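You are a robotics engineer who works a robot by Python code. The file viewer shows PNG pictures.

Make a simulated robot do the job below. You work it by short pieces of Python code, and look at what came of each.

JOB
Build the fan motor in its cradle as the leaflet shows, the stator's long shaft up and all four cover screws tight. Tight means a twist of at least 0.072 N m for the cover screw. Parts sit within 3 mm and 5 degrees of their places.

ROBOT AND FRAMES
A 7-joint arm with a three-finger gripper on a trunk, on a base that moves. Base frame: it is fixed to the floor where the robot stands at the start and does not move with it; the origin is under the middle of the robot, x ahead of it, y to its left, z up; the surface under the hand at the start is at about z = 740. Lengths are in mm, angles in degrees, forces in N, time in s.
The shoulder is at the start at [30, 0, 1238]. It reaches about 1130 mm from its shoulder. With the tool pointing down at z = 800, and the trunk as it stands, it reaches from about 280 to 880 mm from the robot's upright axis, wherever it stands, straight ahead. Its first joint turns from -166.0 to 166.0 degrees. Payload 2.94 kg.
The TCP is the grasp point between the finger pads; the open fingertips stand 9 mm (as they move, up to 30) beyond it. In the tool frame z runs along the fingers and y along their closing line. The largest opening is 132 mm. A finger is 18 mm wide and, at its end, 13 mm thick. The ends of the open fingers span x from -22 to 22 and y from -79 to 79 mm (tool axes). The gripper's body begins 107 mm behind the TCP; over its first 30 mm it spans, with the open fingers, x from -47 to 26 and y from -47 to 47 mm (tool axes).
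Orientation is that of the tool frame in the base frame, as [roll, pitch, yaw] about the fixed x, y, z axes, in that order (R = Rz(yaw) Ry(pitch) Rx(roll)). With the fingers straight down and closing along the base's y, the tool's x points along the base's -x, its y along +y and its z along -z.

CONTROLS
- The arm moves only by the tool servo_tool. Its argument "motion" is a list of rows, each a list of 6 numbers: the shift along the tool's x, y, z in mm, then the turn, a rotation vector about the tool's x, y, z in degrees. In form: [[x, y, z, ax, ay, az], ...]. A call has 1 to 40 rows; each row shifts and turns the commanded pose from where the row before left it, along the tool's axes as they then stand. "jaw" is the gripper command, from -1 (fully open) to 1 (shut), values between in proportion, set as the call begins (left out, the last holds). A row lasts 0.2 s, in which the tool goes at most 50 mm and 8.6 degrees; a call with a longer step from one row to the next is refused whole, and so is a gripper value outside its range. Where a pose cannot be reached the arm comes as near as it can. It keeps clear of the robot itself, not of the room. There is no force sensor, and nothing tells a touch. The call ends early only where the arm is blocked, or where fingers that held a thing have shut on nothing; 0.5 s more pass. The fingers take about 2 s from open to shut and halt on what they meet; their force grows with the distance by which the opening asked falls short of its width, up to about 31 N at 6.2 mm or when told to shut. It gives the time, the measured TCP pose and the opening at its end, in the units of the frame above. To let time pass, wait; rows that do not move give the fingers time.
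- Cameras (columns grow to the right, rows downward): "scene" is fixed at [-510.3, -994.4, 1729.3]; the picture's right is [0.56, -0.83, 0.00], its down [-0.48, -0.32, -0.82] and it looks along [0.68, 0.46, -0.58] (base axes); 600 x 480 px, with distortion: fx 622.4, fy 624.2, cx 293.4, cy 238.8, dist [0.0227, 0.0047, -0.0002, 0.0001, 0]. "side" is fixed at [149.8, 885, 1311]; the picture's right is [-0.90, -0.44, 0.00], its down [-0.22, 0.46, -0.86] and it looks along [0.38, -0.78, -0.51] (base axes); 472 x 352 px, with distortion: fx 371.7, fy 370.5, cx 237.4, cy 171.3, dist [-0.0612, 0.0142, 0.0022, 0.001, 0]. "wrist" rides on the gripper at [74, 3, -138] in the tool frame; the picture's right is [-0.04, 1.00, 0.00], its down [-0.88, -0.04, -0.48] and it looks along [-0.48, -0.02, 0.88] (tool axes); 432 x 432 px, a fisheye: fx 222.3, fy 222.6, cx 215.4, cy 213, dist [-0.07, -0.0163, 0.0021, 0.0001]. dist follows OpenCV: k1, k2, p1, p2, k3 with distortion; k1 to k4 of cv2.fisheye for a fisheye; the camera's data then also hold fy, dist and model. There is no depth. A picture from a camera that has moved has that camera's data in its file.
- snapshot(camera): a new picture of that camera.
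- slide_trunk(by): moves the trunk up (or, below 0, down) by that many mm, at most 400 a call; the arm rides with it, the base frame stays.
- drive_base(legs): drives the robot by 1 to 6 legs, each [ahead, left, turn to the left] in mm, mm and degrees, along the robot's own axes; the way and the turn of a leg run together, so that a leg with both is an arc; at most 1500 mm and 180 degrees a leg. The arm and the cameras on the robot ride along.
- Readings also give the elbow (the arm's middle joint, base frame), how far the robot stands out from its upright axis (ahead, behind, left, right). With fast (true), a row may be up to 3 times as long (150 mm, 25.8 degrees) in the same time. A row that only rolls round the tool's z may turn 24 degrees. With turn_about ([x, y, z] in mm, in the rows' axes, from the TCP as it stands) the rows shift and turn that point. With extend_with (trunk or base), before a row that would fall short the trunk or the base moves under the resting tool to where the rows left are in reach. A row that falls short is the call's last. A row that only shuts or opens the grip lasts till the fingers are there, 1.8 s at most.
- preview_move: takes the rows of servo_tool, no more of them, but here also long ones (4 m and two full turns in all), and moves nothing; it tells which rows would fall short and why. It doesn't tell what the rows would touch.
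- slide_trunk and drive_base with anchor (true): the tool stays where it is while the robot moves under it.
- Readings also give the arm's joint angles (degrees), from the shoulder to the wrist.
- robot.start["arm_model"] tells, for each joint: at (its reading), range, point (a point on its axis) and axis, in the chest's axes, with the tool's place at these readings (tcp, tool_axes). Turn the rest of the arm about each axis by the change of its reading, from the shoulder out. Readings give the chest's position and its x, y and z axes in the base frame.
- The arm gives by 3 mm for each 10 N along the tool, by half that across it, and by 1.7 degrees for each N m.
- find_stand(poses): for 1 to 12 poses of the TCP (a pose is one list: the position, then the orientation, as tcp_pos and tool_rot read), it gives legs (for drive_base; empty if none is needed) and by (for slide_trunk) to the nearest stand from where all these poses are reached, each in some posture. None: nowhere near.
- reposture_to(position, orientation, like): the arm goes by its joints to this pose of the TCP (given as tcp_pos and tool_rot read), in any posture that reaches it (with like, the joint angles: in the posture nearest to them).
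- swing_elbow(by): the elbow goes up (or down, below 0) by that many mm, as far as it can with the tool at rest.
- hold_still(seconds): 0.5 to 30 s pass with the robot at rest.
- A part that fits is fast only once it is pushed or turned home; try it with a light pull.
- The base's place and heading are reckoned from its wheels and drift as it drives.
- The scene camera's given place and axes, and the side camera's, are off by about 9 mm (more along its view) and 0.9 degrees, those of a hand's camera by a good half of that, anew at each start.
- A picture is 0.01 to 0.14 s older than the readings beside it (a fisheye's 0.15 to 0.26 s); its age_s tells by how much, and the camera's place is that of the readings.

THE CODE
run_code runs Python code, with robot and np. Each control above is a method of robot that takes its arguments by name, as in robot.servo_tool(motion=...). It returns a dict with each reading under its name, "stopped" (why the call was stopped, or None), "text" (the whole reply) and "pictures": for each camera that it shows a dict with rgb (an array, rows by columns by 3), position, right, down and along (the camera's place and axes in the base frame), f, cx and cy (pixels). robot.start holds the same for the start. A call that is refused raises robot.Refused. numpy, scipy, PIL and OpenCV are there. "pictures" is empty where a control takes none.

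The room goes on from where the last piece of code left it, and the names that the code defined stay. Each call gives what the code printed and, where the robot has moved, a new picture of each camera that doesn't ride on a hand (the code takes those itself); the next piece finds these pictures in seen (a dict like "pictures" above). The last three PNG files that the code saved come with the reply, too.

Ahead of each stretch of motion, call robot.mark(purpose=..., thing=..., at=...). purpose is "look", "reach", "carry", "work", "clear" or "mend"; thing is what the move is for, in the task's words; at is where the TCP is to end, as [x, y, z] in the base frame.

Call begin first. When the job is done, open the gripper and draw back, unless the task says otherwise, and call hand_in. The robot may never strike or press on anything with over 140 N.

Request:
begin()

```text
The code runs in /workdir/runs/start0.
t: 0.0
tcp_pos: [358.0, -390.7, 1033.2]
tool_rot: [179.9, 0.0, 180.0]
gripper_width: 131.9
joint angles: [50.1, 10.3, 30.1, 101.1, 0.1, 38.3, -50.2]
elbow: [170.8, -167.3, 1601.8]
trunk travel left (down, up): [-302.0, 238.0]
robot x, y, heading: [2.1, 4.9, -0.0]
stands out: [424.0, 270.0, 270.0, 479.0]
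chest position: [3.8, -2.0, 1236.6]
chest axes: [[1.0, 0.0, -0.0029], [0.0, 1.0, 0.002], [0.0029, -0.002, 1.0]]
at 0 s; pictures: scene, side
```

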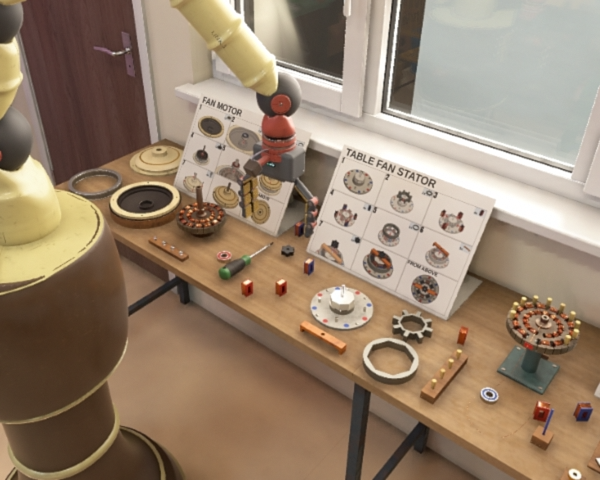

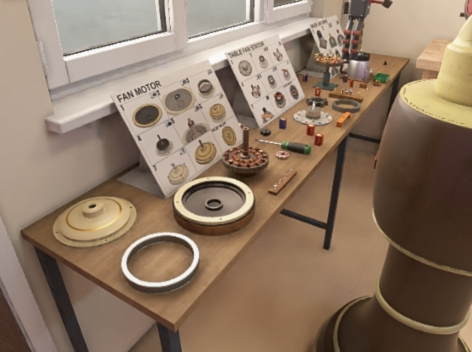

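```python
from PIL import Image
import cv2
print(robot.start.keys())
print(robot.start['text'])
print(robot.start['arm_model'])
P=robot.start['pictures']
for k,v in P.items():
    print(k,{a:b for a,b in v.items() if a!='rgb'})
def save(img,name,box=None,s=1):
    im=Image.fromarray(np.asarray(img).astype(np.uint8))
    if box: im=im.crop(box)
    im=im.resize((int(im.width*s),int(im.height*s)),Image.BICUBIC)
    im.save(name)
save(P['scene']['rgb'],'a.png',(50,80,350,320),4)
save(P['side']['rgb'],'b.png',(20,50,340,310),4)
w=robot.snapshot(camera='wrist')
print({a:b for a,b in w['pictures']['wrist'].items() if a!='rgb'})
save(w['pictures']['wrist']['rgb'],'c.png',None,2)
```

```text
dict_keys(['stopped', 'text', 't', 'tcp_pos', 'tool_rot', 'gripper_width', 'joint angles', 'elbow', 'trunk travel left (down, up)', 'robot x, y, heading', 'stands out', 'chest position', 'chest axes', 'pictures', 'arm_model'])
t: 0.0
tcp_pos: [358.0, -390.7, 1033.2]
tool_rot: [179.9, 0.0, 180.0]
gripper_width: 131.9
joint angles: [50.1, 10.3, 30.1, 101.1, 0.1, 38.3, -50.2]
elbow: [170.8, -167.3, 1601.8]
trunk travel left (down, up): [-302.0, 238.0]
robot x, y, heading: [2.1, 4.9, -0.0]
stands out: [424.0, 270.0, 270.0, 479.0]
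chest position: [3.8, -2.0, 1236.6]
chest axes: [[1.0, 0.0, -0.0029], [0.0, 1.0, 0.002], [0.0029, -0.002, 1.0]]
{'at': [50.11, 10.33, 30.11, 101.12, 0.07, 38.33, -50.16], 'range': [[-164.0, 164.0], [-84.0, 118.0], [-26.0, 95.0], [2.0, 147.0], [-164.0, 164.0], [-115.0, 115.0], [-172.0, 172.0]], 'point': [[26.9, 2.1, -176.9], [26.4, 2.4, 1.1], [51.4, -27.9, 221.3], [164.3, -163.2, 365.1], [238.1, -251.3, 287.8], [350.6, -385.6, 68.6], [351.0, -385.9, -1.4]], 'axis': [[0.0029, -0.002, -1.0], [0.7673, 0.6413, 0.001], [0.7673, 0.6413, 0.001], [0.7673, 0.6413, 0.001], [0.401, -0.4786, -0.7811], [0.7679, 0.6406, 0.0017], [0.0048, -0.003, -1.0]], 'slides': [False, False, False, False, False, False, False], 'tcp': [351.9, -386.5, -199.4], 'tool_axes': [[-1.0, 0.0, -0.0048], [0.0, 1.0, -0.003], [0.0048, -0.003, -1.0]]}
scene {'position': array([-510.3, -994.4, 1729.3]), 'right': array([ 0.5589, -0.8292,  0.    ]), 'down': array([-0.4779, -0.3221, -0.8172]), 'along': array([ 0.6777,  0.4568, -0.5763]), 'f': 622.4, 'cx': 293.4, 'cy': 238.8, 'fy': 624.2, 'dist': array([ 0.0227,  0.0047, -0.0002,  0.0001,  0.    ]), 'model': 'radial', 'age_s': 0.034}
wrist {'position': array([ 283.3, -388. , 1170.7]), 'right': array([4.200e-02, 9.992e-01, 2.000e-04]), 'down': array([ 0.8788, -0.0371,  0.4757]), 'along': array([ 0.4753, -0.0198, -0.8797]), 'f': 222.3, 'cx': 215.4, 'cy': 213.0, 'fy': 222.6, 'dist': array([-0.07  , -0.0163,  0.0021,  0.0001]), 'model': 'fisheye', 'age_s': 0.208}
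side {'position': array([ 149.8,  885. , 1311. ]), 'right': array([-0.8996, -0.4368,  0.    ]), 'down': array([-0.2214,  0.4561, -0.8619]), 'along': array([ 0.3764, -0.7754, -0.507 ]), 'f': 371.7, 'cx': 237.4, 'cy': 171.3, 'fy': 370.5, 'dist': array([-0.0612,  0.0142,  0.0022,  0.001 ,  0.    ]), 'model': 'radial', 'age_s': 0.041}
{'position': array([ 283.3, -388. , 1170.7]), 'right': array([4.200e-02, 9.992e-01, 2.000e-04]), 'down': array([ 0.8788, -0.0371,  0.4757]), 'along': array([ 0.4753, -0.0198, -0.8797]), 'f': 222.3, 'cx': 215.4, 'cy': 213.0, 'fy': 222.6, 'dist': array([-0.07  , -0.0163,  0.0021,  0.0001]), 'model': 'fisheye', 'age_s': 0.208}
at 0 s; pictures: a.png, b.png, c.png
```

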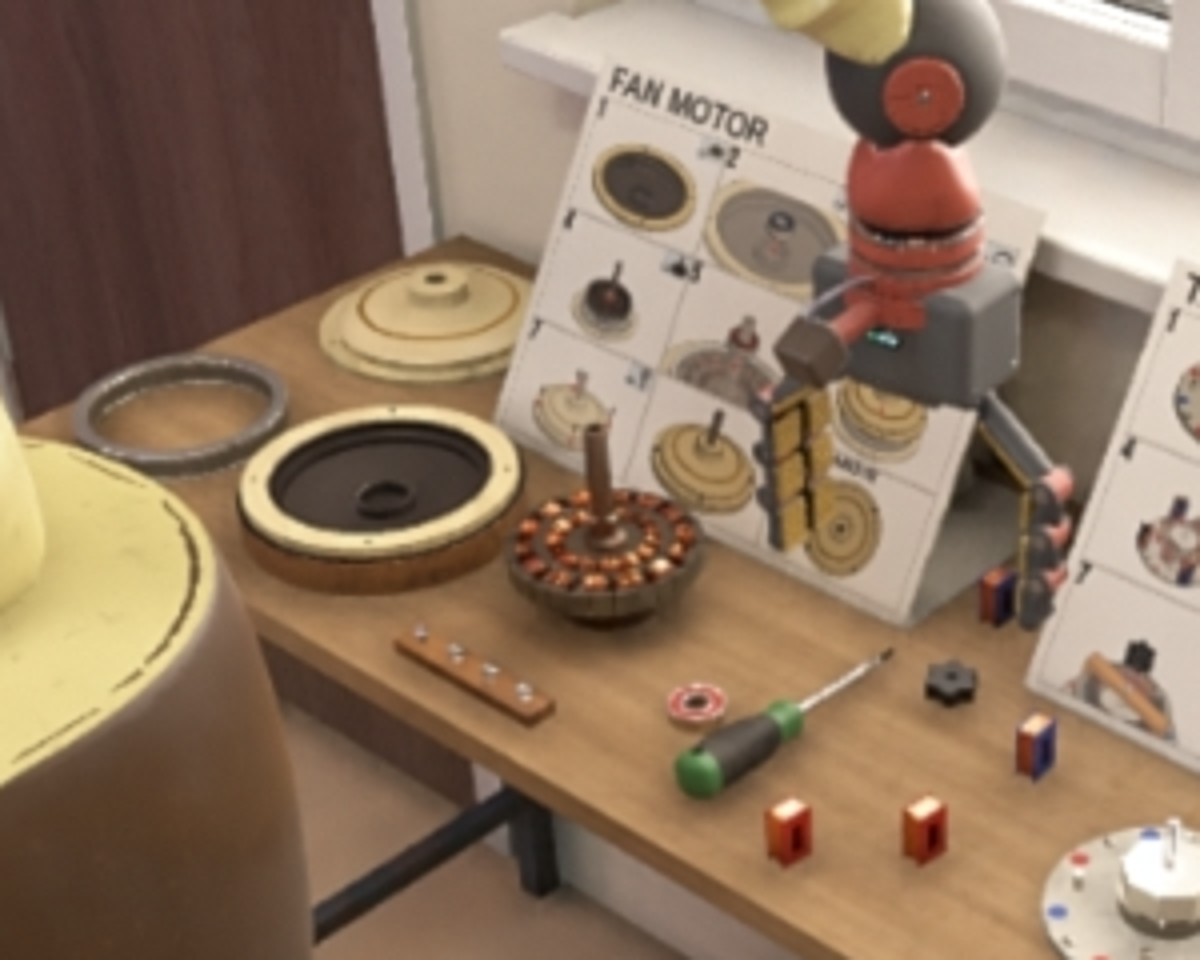

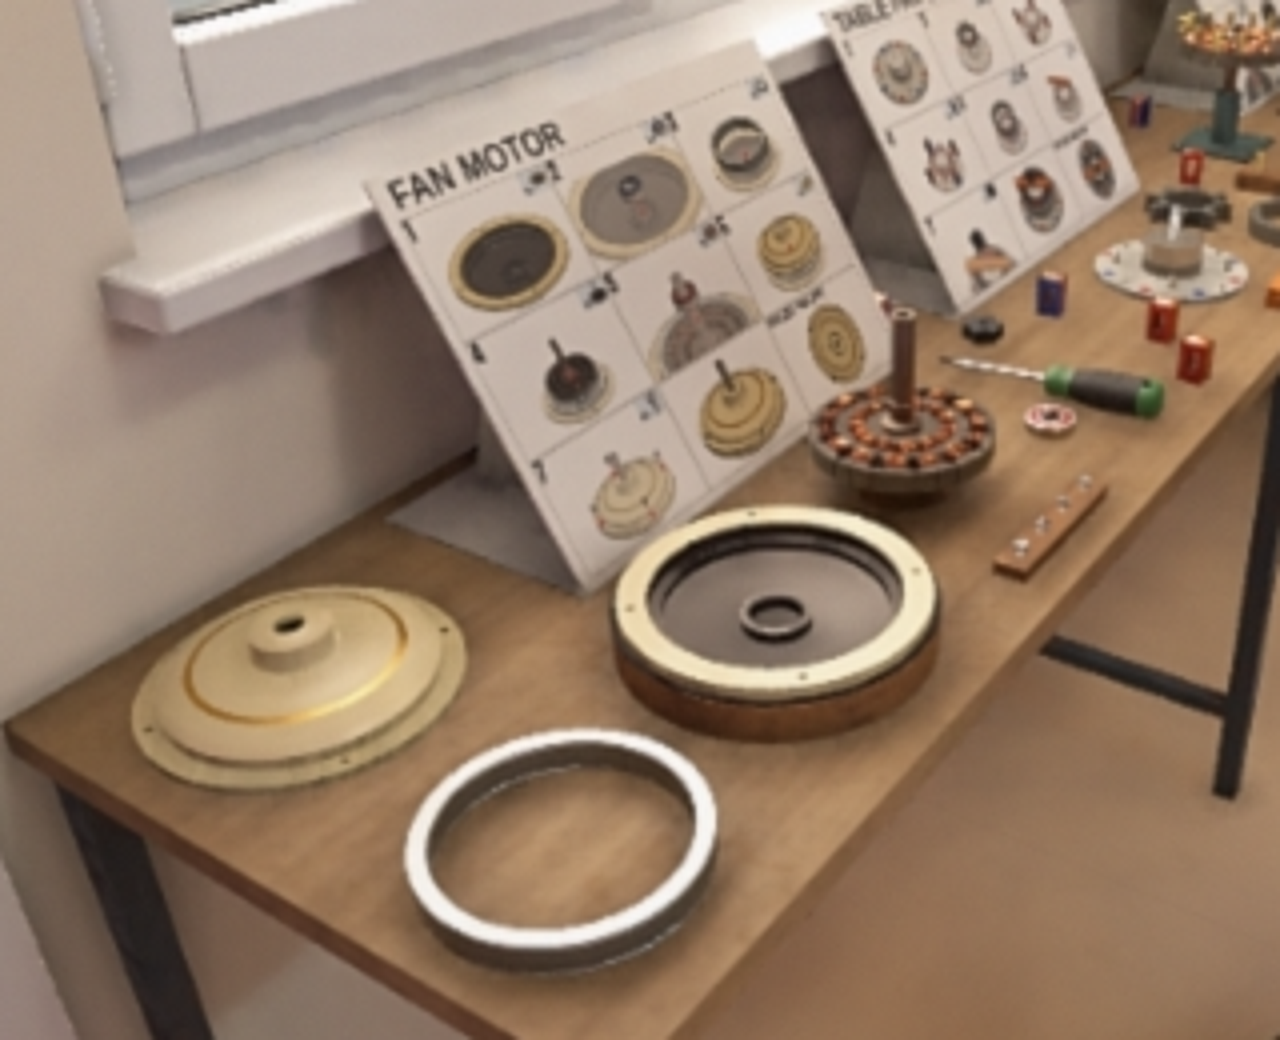

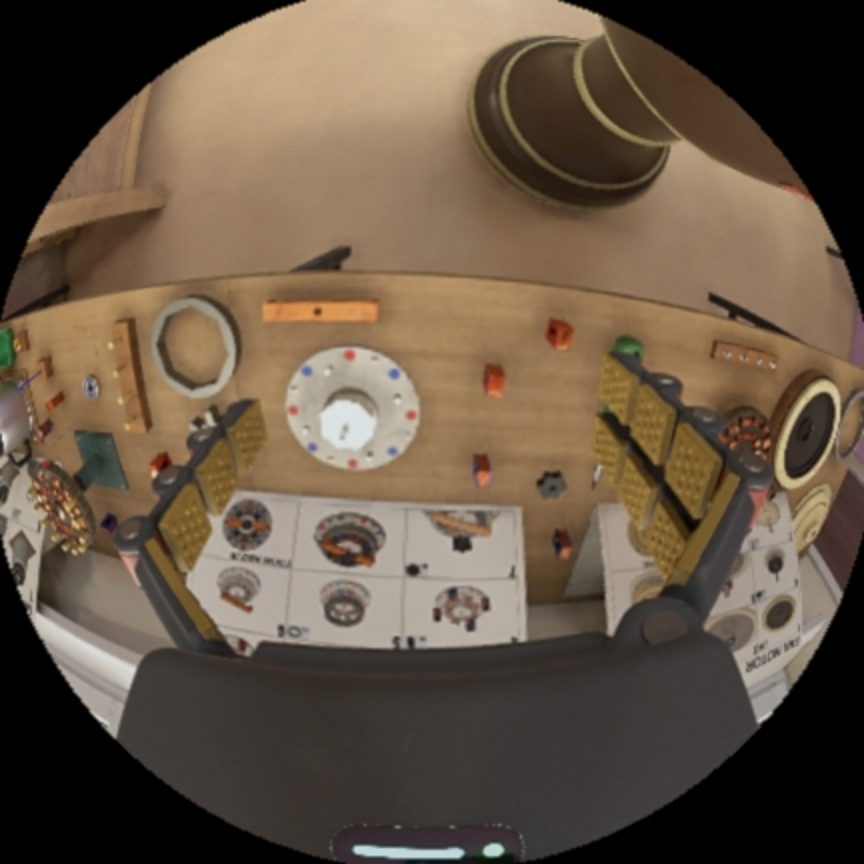

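```python
from scipy.spatial.transform import Rotation as Rot
from scipy.optimize import least_squares
def Kof(c): return np.array([[c['f'],0,c['cx']],[0,c['fy'],c['cy']],[0,0,1.]])
def Rc(c):
    R=np.array([c['right'],c['down'],c['along']],float)
    u,s,vt=np.linalg.svd(R); return u@vt
def proj(c,X):
    X=np.asarray(X,float); sh=X.shape[:-1]
    Q=(X.reshape(-1,3)-np.array(c['position']))@Rc(c).T
    d=c['dist']
    if c['model']=='fisheye':
        r=np.hypot(Q[:,0],Q[:,1])+1e-12; th=np.arctan2(r,Q[:,2])
        td=th*(1+d[0]*th**2+d[1]*th**4+d[2]*th**6+d[3]*th**8)
        x=Q[:,0]/r*td;y=Q[:,1]/r*td
    else:
        a=Q[:,0]/Q[:,2];b=Q[:,1]/Q[:,2];r2=a*a+b*b
        k=1+d[0]*r2+d[1]*r2**2+d[4]*r2**3
        x=a*k+2*d[2]*a*b+d[3]*(r2+2*a*a);y=b*k+d[2]*(r2+2*b*b)+2*d[3]*a*b
    return np.stack([c['f']*x+c['cx'],c['fy']*y+c['cy']],-1).reshape(*sh,2)
def ray(c,uv):
    uv=np.asarray(uv,float); sh=uv.shape[:-1]; p=uv.reshape(-1,2)
    if c['model']=='fisheye':
        x=(p[:,0]-c['cx'])/c['f'];y=(p[:,1]-c['cy'])/c['fy'];td=np.hypot(x,y)+1e-12;th=td.copy();d=c['dist']
        for i in range(30):
            f=th*(1+d[0]*th**2+d[1]*th**4+d[2]*th**6+d[3]*th**8)-td
            th-=f/(1+3*d[0]*th**2+5*d[1]*th**4+7*d[2]*th**6+9*d[3]*th**8)
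        v=np.stack([x/td*np.sin(th),y/td*np.sin(th),np.cos(th)],-1)
    else:
        n=cv2.undistortPoints(p.reshape(-1,1,2),Kof(c),np.array(c['dist'],float)).reshape(-1,2)
        v=np.c_[n,np.ones(len(n))]; v/=np.linalg.norm(v,axis=1)[:,None]
    return (v@Rc(c)).reshape(*sh,3)
def onz(c,uv,z):
    r=ray(c,uv);p=np.array(c['position']);t=(z-p[2])/r[...,2]
    return p+r*t[...,None]
def tri(*obs):
    A=np.zeros((3,3));b=np.zeros(3)
    for c,uv in obs:
        r=ray(c,uv);M=np.eye(3)-np.outer(r,r);A+=M;b+=M@np.array(c['position'])
    X=np.linalg.solve(A,b)
    return X,[np.round(proj(c,X)-np.array(uv),1) for c,uv in obs]
def warp(c,O,U,V,nu,nv,res):
    uu,vv=np.meshgrid(np.arange(int(nu/res))*res,np.arange(int(nv/res))*res)
    X=np.array(O,float)+uu[...,None]*np.array(U)+vv[...,None]*np.array(V)
    m=proj(c,X).astype(np.float32)
    return cv2.remap(np.asarray(c['rgb']).astype(np.uint8),m[...,0],m[...,1],cv2.INTER_CUBIC)
def ortho(c,z,x0,x1,y0,y1,res,grid=50):
    # up = +x, left = +y
    im=warp(c,[x1,y1,z],[0,-1,0],[-1,0,0],y1-y0,x1-x0,res).copy()
    if grid:
        for x in np.arange(np.ceil(x0/grid)*grid,x1,grid):
            r=int(round((x1-x)/res)); cv2.putText(im,str(int(x)),(0,r),0,0.4,(255,255,255),1)
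            for y in np.arange(np.ceil(y0/grid)*grid,y1,grid):
                q=int(round((y1-y)/res)); cv2.drawMarker(im,(q,r),(0,255,255),cv2.MARKER_CROSS,5,1)
        for y in np.arange(np.ceil(y0/grid)*grid,y1,grid):
            cv2.putText(im,str(int(y)),(int((y1-y)/res)-10,12),0,0.4,(255,255,255),1)
    return im
np.set_printoptions(precision=2,suppress=True,linewidth=160)
S0=P['scene'];D0=P['side'];W0=P['wrist']
save(ortho(S0,740,250,850,-900,700,1.2,100),'a.png')
save(ortho(D0,740,250,850,-500,700,1.0,100),'b.png')
def sc(u,v): return (50+u/4-0.375,80+v/4-0.375)
def sd(u,v): return (20+u/4-0.375,50+v/4-0.375)
for n,a,b in [('shaft top',(596,428),(903,313)),('bearing',(697,701),(1049,415)),('seat',(386,494),(776,613)),('cover top',(435,279),(290,625)),('sd tip',(893,652),(940,359)),('leaf TL',(612,52),(362,178)),('leaf TR',(1046,213),(752,40)),('leaf BL',(497,420),(584,590)),('knob',(950,678),(983,325)),('screw1',(421,632),(1021,546)),('screw4',(523,690),(1086,482))]:
    print(n,*tri((S0,sc(*a)),(D0,sd(*b))))
```

```text
shaft top [543.22  18.5  888.35] [array([ 0.6, -1.4]), array([0.8, 1.2])]
bearing [ 474.83 -114.28  760.33] [array([ 1. , -1.7]), array([1. , 1.2])]
seat [533.88 225.63 768.32] [array([ 0.6, -1. ]), array([0.8, 1. ])]
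cover top [766.71 397.22 795.57] [array([ 0.5, -1.2]), array([1. , 1.4])]
sd tip [ 598.8  -182.67  753.84] [array([ 0.9, -1.7]), array([0.9, 1.2])]
leaf TL [ 817.6   228.51 1011.22] [array([ 0.2, -1.3]), array([0.8, 1.5])]
leaf TR [ 776.41 -185.47 1008.01] [array([ 0.5, -1.9]), array([0.7, 1.4])]
leaf BL [668.72 244.46 758.04] [array([ 0.3, -0.6]), array([0.5, 0.6])]
knob [ 582.85 -240.53  765.56] [array([ 0.9, -1.8]), array([0.9, 1.2])]
screw1 [423.97  83.05 766.2 ] [array([ 0.9, -1.2]), array([1. , 1.1])]
screw4 [412.88 -18.69 766.08] [array([ 0.8, -1.1]), array([0.8, 0.9])]
at 0 s; pictures: a.png, b.png
```

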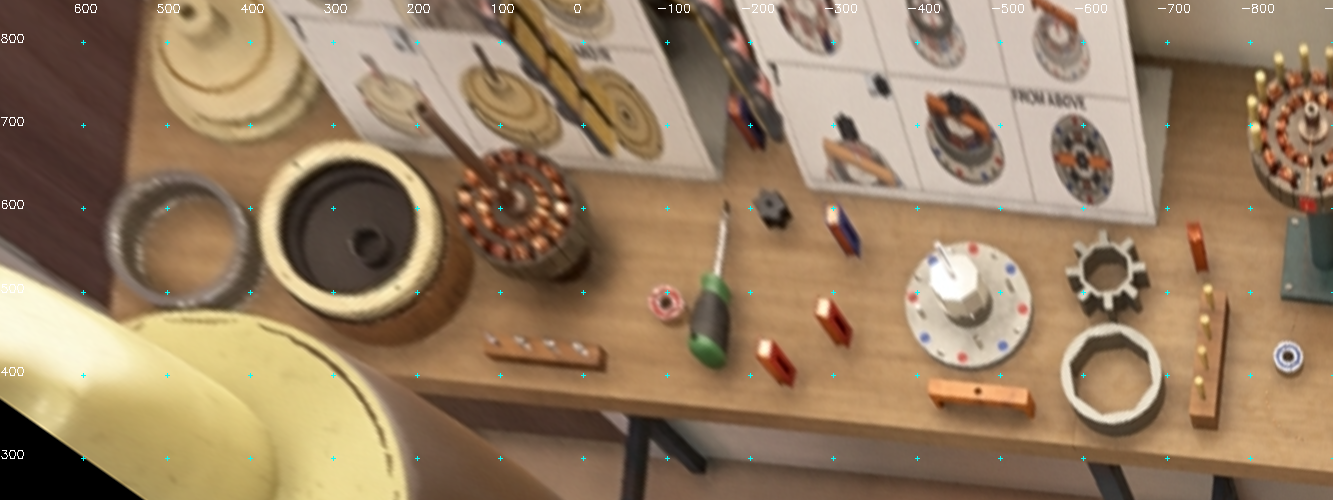

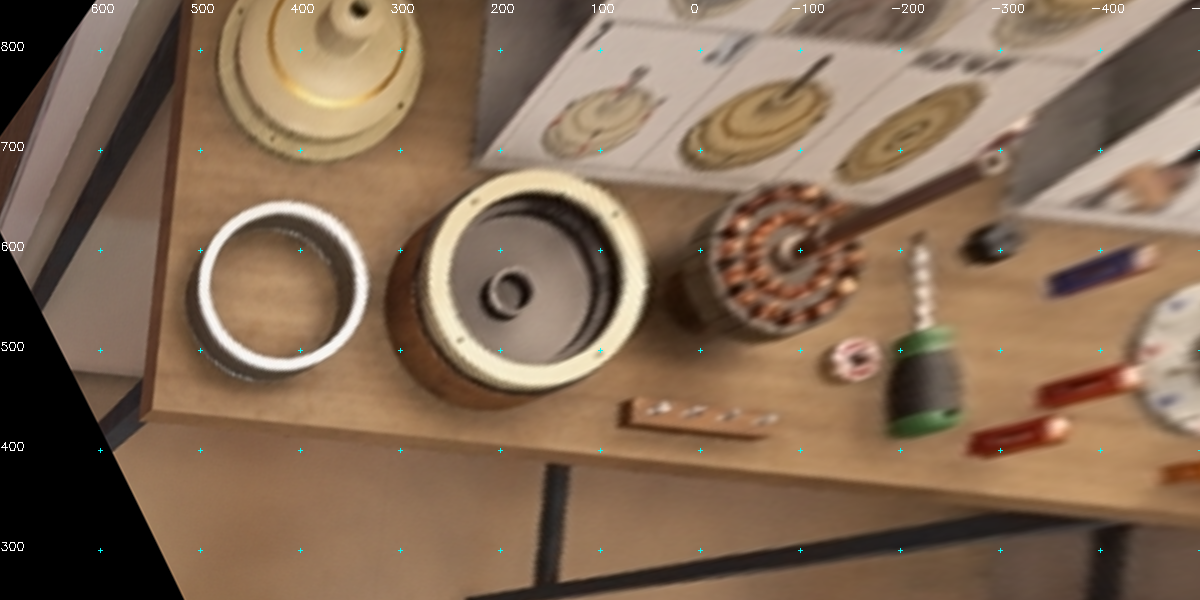

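```python
TL=np.array([817.6,228.5,1011.2]);TR=np.array([776.4,-185.5,1008]);BL=np.array([668.7,244.5,758.])
U=(TR-TL);lu=np.linalg.norm(U);U/=lu;V=BL-TL;lv=np.linalg.norm(V);V/=lv
print(lu,lv,U,V)
save(warp(D0,TL-10*U-10*V,U,V,lu+20,lv+20,0.35),'a.png')
save(warp(S0,TL-10*U-10*V,U,V,lu+20,lv+20,0.35),'b.png')
save(S0['rgb'],'c.png',(380,280,600,480),5)
```

```text
416.05730374552974 294.1724834174672 [-0.1  -1.   -0.01] [-0.51  0.05 -0.86]
at 0 s; pictures: a.png, b.png, c.png
```

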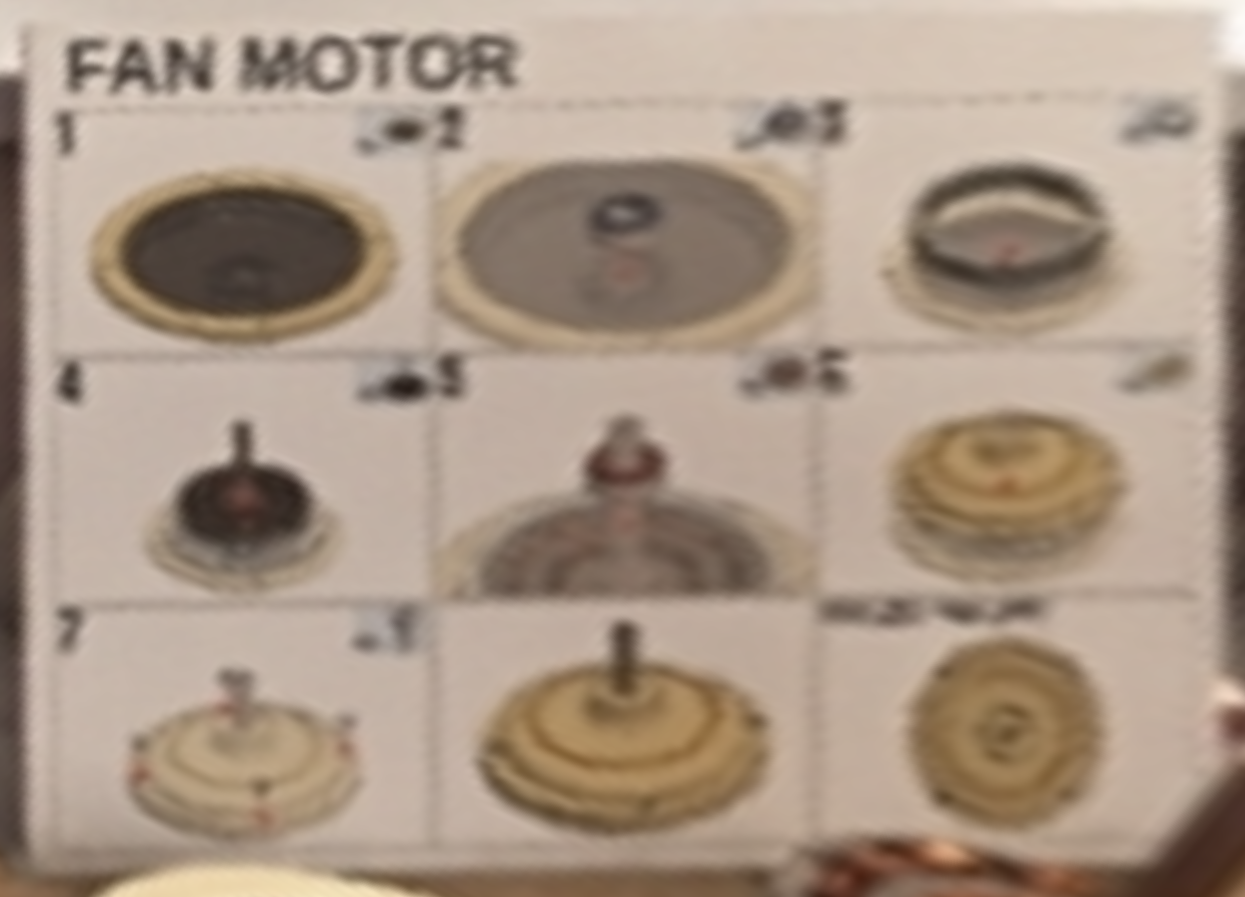

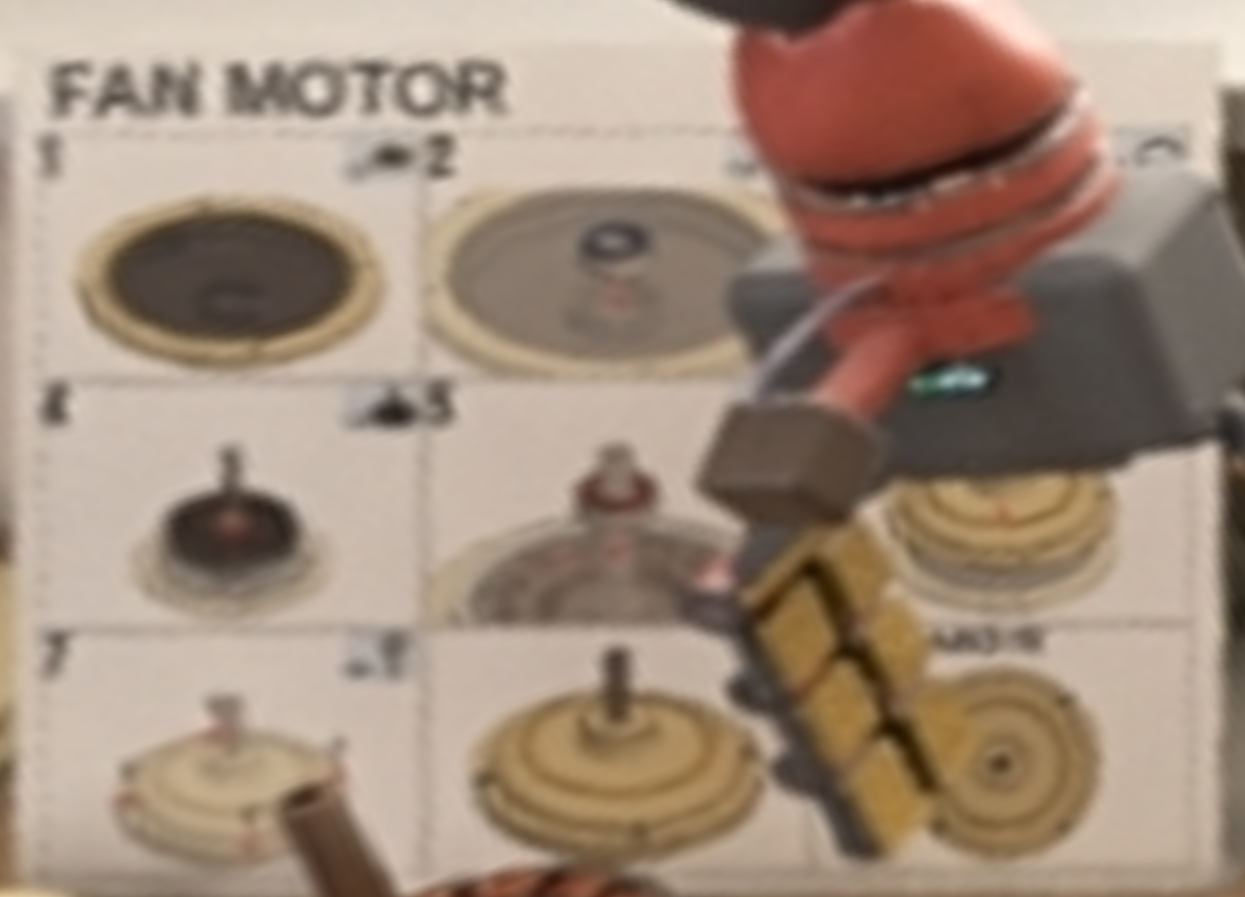

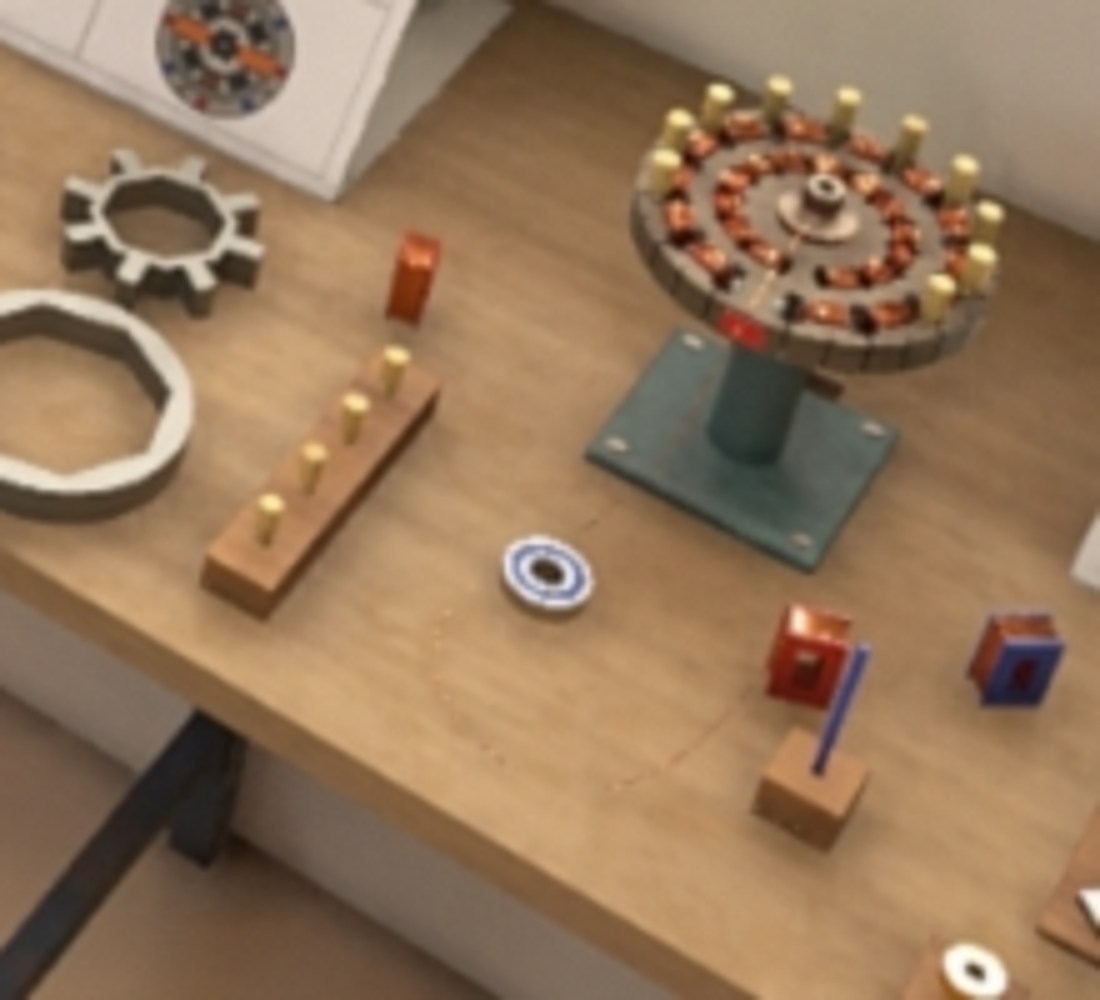

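```python
print(tri((S0,(380+547/5-.4,280+571/5-.4)),(W0,(91/2-.25,386/2-.25))))
print(onz(S0,(380+547/5-.4,280+571/5-.4),755), onz(W0,(91/2-.25,386/2-.25),752))
print('sill',tri((S0,sc(501,35)),(D0,sd(165,305))), tri((S0,sc(555,14)),(D0,sd(103,272))))
print(robot.find_stand(poses=[[410,-850,765,180,0,180],[410,-850,900,180,0,180]])['text'])
print(robot.find_stand(poses=[[767,397,800,180,0,180],[767,397,960,180,0,180],[534,222,790,180,0,180],[475,-114,770,180,0,180],[560,430,770,180,0,180],[412,-18,780,180,0,180]])['text'])
save(W0['rgb'],'a.png',(40,170,160,340),6)
save(W0['rgb'],'b.png',(280,160,400,330),6)
```

```text
(array([ 417.65, -849.55,  756.54]), [array([ 2.7, -2.9]), array([ 1. , -2.7])])
[ 408.8  -847.42  755.  ] [ 426.53 -862.92  752.  ]
sill (array([843.88, 370.35, 980.27]), [array([ 0. , -0.1]), array([0.1, 0.1])]) (array([900.29, 362.81, 984.69]), [array([ 0.2, -1.2]), array([0.9, 1.4])])
legs: [[150.0, -225.0, 0.0]]
by: 0.0
legs: [[150.0, 75.0, 0.0]]
by: 0.0
at 0 s; pictures: scene, side, a.png, b.png
```

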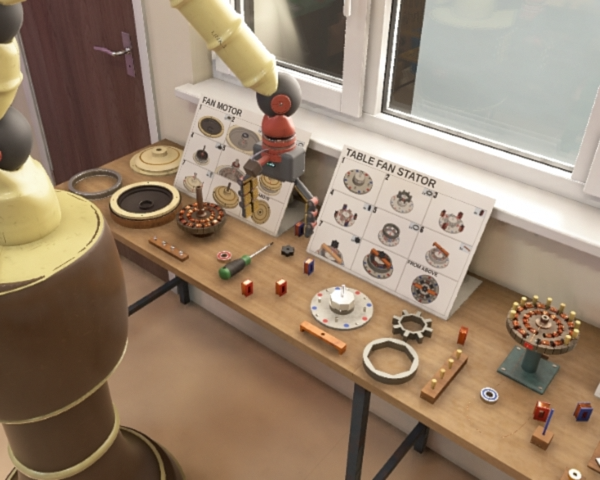

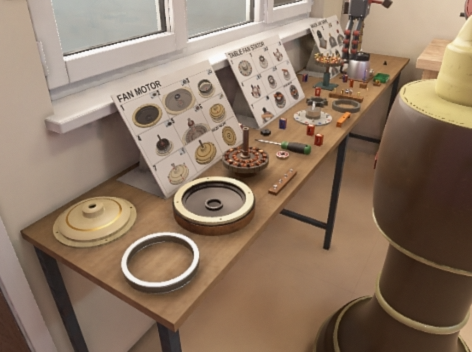

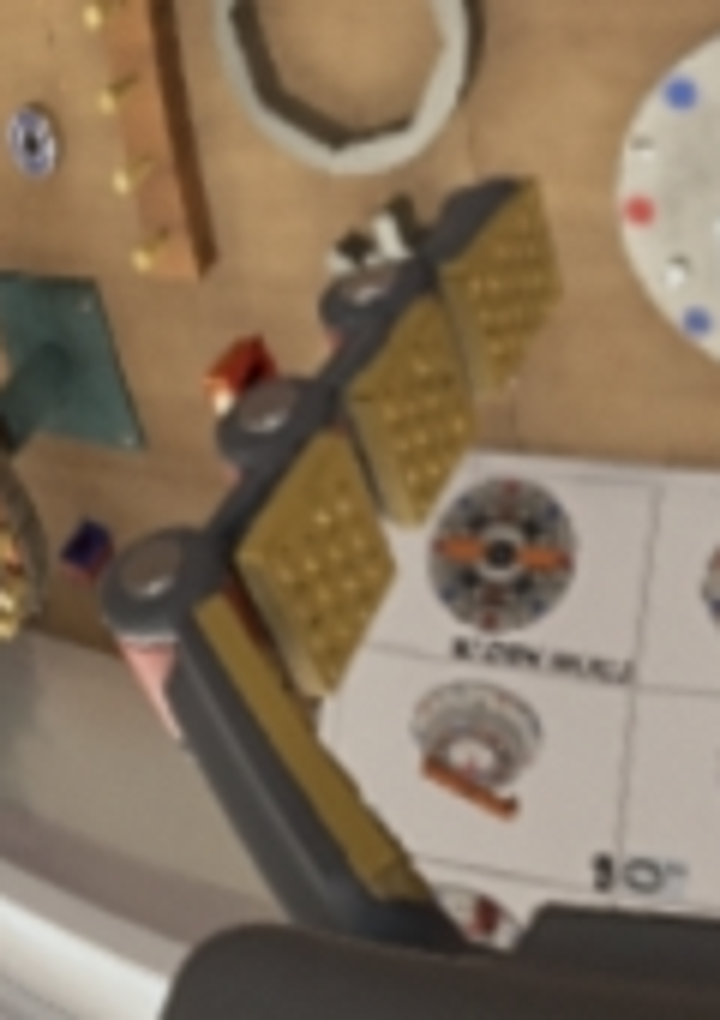

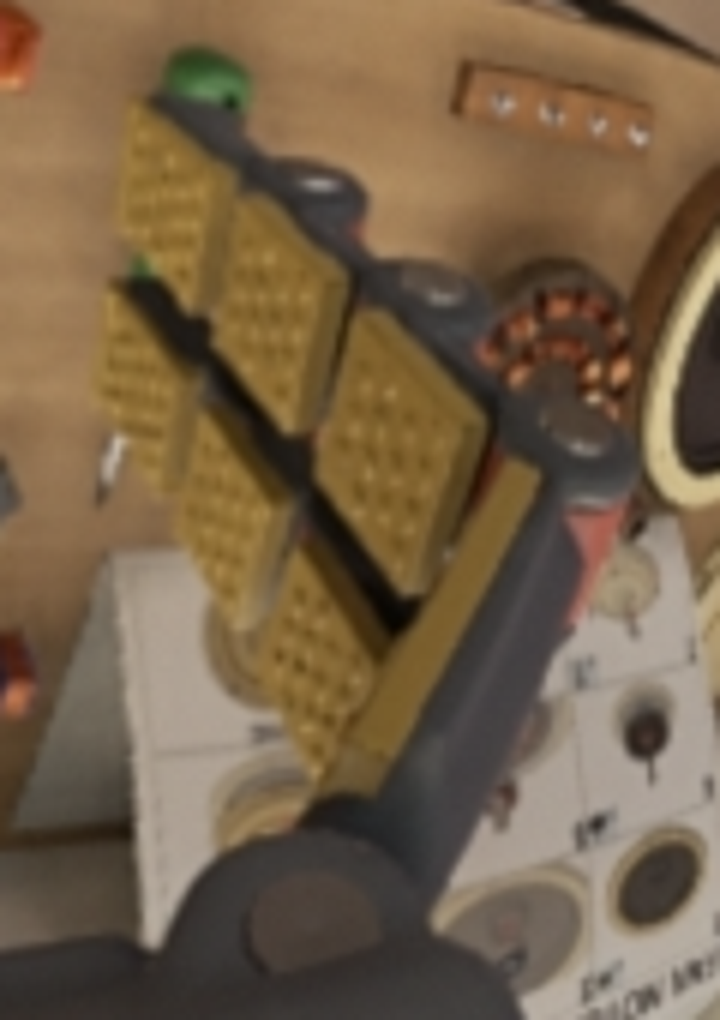

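```python
def RE(e): return Rot.from_euler('xyz',e,degrees=True)
def DOWN(yaw): return RE([180,0,yaw])
last=robot.start
cmdP=np.array(last['tcp_pos'],float); cmdR=RE(last['tool_rot'])
LOG=[]
def rows_from(poses,P0=None,R0=None):
    p=cmdP if P0 is None else np.array(P0,float); R=cmdR if R0 is None else R0
    rows=[]
    for q,Q in poses:
        q=np.array(q,float)
        rows.append([float(v) for v in list(R.inv().apply(q-p))+list((R.inv()*Q).as_rotvec(degrees=True))]); p,R=q,Q
    return rows
def prev(poses):
    return robot.preview_move(motion=rows_from(poses))['text']
for y in (-550,-600,-650,-700):
    print(y,prev([([415,y,900],DOWN(180)),([415,y,770],DOWN(180))]))
for p in ([767,250],[767,300],[720,250],[767,397]):
    print(p,prev([([500,0,1000],DOWN(180)),(p+[950],DOWN(180)),(p+[800],DOWN(180))]))
```

```text
-550 every row is in reach
-600 every row is in reach
-650 every row is in reach
-700 every row is in reach
[767, 250] every row is in reach
[767, 300] every row is in reach
[720, 250] every row is in reach
[767, 397] every row is in reach
at 0 s; pictures: scene, side
```

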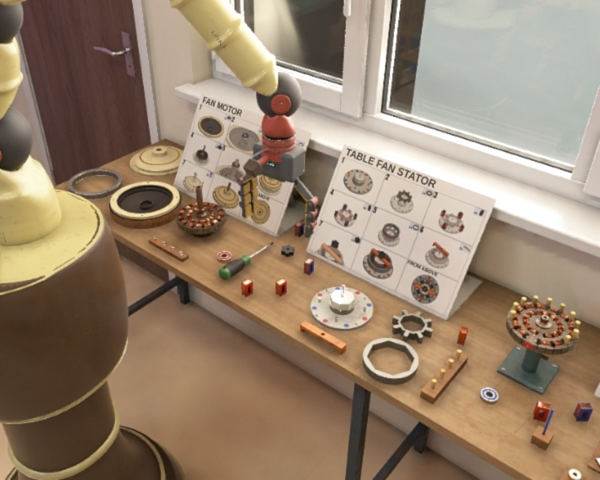

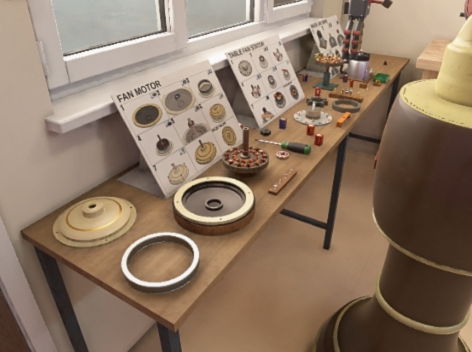

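```python
SESS=0
def snap(tag=''):
    r=robot.snapshot(camera='wrist'); c=dict(r['pictures']['wrist'])
    src=r if 'tcp_pos' in r else last
    c['tcp']=np.array(src['tcp_pos'],float);c['rot']=RE(src['tool_rot']);c['w']=src['gripper_width'];c['sess']=SESS;c['tag']=tag;c['j']=src.get('joint angles')
    c['cmdP']=cmdP.copy();c['cmdR']=cmdR
    LOG.append(c); return c
c=snap('start'); print(w.keys())
robot.mark(purpose='reach',thing='blue bearing',at=[358,-590,1033])
last=robot.drive_base(legs=[[0,-200,0]]); print(last['text'])
SESS=1
cmdP=np.array(last['tcp_pos'],float); cmdR=RE(last['tool_rot'])
c=snap('after drive'); save(c['rgb'],'a.png',None,2.5)
print(onz(S0,(380+752/5,280+440/5),752))
```

```text
dict_keys(['stopped', 'text', 'taken', 'pictures'])
t: 1.6
tcp_pos: [357.5, -587.5, 1032.3]
tool_rot: [179.7, -0.1, 179.9]
gripper_width: 131.9
joint angles: [49.8, 9.9, 30.2, 101.5, 0.0, 38.3, -49.8]
elbow: [167.4, -359.2, 1601.3]
trunk travel left (down, up): [-302.0, 238.0]
robot x, y, heading: [3.5, -195.3, -0.1]
stands out: [424.0, 270.0, 270.0, 480.0]
chest position: [3.7, -203.3, 1237.7]
chest axes: [[1.0, -0.0018, -0.0029], [0.0018, 1.0, 0.0064], [0.0029, -0.0064, 1.0]]
[ 527.76 -894.65  752.  ]
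at 2 s; pictures: scene, side, a.png
```

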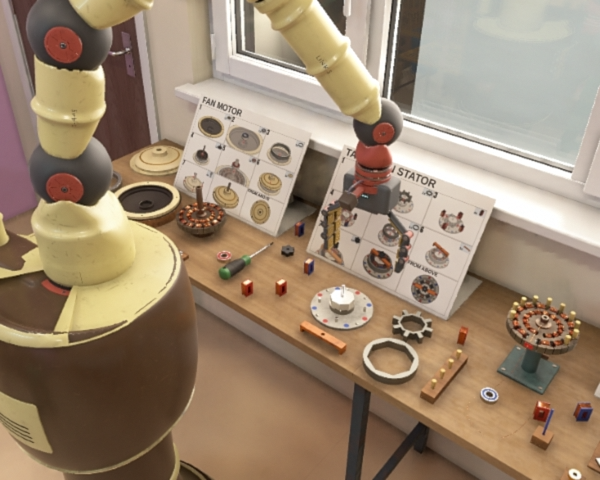

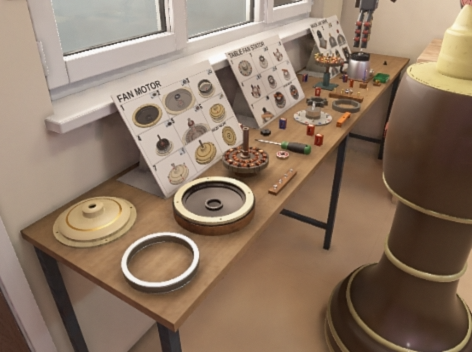

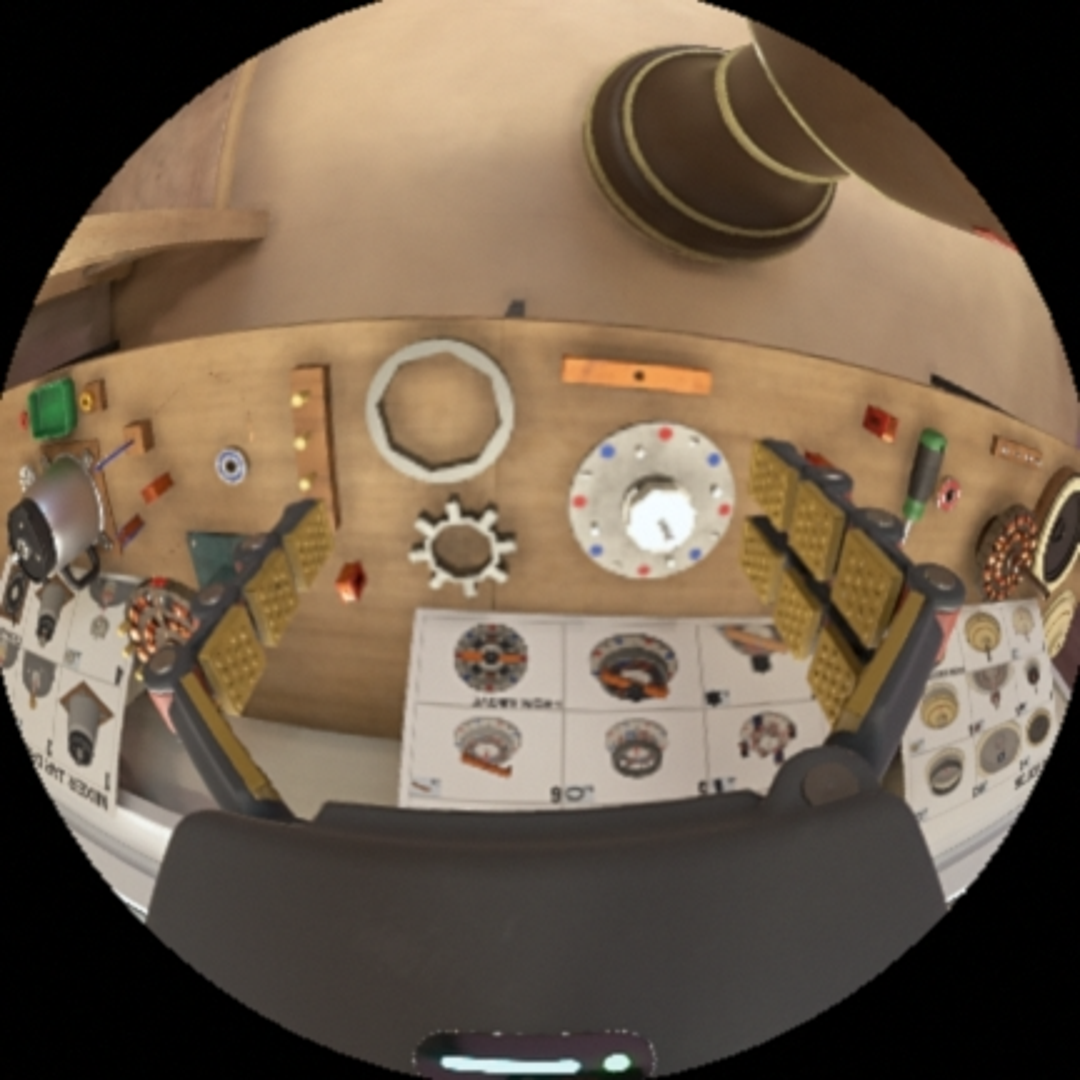

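```python
R0=RE(robot.start['tool_rot'])
NT=R0.inv().apply(W0['position']-np.array(robot.start['tcp_pos'])); NR=R0.inv()*Rot.from_matrix(Rc(W0).T)
print(NT,NR.as_matrix().T)
def snap(tag=''):
    r=robot.snapshot(camera='wrist'); c=dict(r['pictures']['wrist'])
    c['rot']=Rot.from_matrix(Rc(c).T)*NR.inv(); c['tcp']=np.array(c['position'])-c['rot'].apply(NT)
    c['w']=last['gripper_width'];c['sess']=SESS;c['tag']=tag;c['j']=last.get('joint angles');c['read']=(last['tcp_pos'],last['tool_rot'])
    c['cmdP']=cmdP.copy();c['cmdR']=cmdR;c['id']=len(LOG)
    LOG.append(c); print('snap',c['id'],tag,c['tcp'],c['rot'].as_euler('xyz',degrees=True),'w',c['w']); return c
print(LOG[1]['position'])
LOG[0]['id']=0
c=snap('settled'); print(c['position'],w['taken'],w['text'])
S1=seen['scene'];D1=seen['side']
a=lambda u,v:(u/2-.25,v/2-.25)
b=lambda u,v:(u/2.5-.3,v/2.5-.3)
for n,p,q in [('red1',(349,355),(665,433)),('blue',(393,373),(713,459)),('red2',(293,410),(579,501)),('red3',(352,463),(643,570)),('bearing',(91,386),(231,465))]:
    print(n,*tri((LOG[0],a(*p)),(LOG[1],b(*q))))
save(c['rgb'],'a.png',(20,150,160,300),7)
save(S1['rgb'],'b.png',(300,110,440,290),6)
```

```text
[  74.7     2.94 -137.5 ] [[-0.04  1.    0.  ]
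 [-0.88 -0.04 -0.48]
 [-0.48 -0.02  0.88]]
[ 283.2 -584.8 1170.6]
snap 2 settled [ 357.57 -587.23 1032.92] [179.69  -0.13 179.82] w 131.9
[ 283.2 -584.8 1170.6]  taken
red1 [ 431.26 -482.12  726.79] [array([-0. , -0.7]), array([0. , 0.7])]
blue [ 455.47 -436.4   726.28] [array([-0. , -0.4]), array([0. , 0.4])]
red2 [ 493.34 -557.28  725.82] [array([-0. , -0.7]), array([0. , 0.8])]
red3 [ 568.79 -496.06  724.97] [array([-0. , -0.5]), array([0. , 0.5])]
bearing [ 433.64 -891.13  726.7 ] [array([-0. , -0.5]), array([0. , 0.6])]
at 2 s; pictures: a.png, b.png
```

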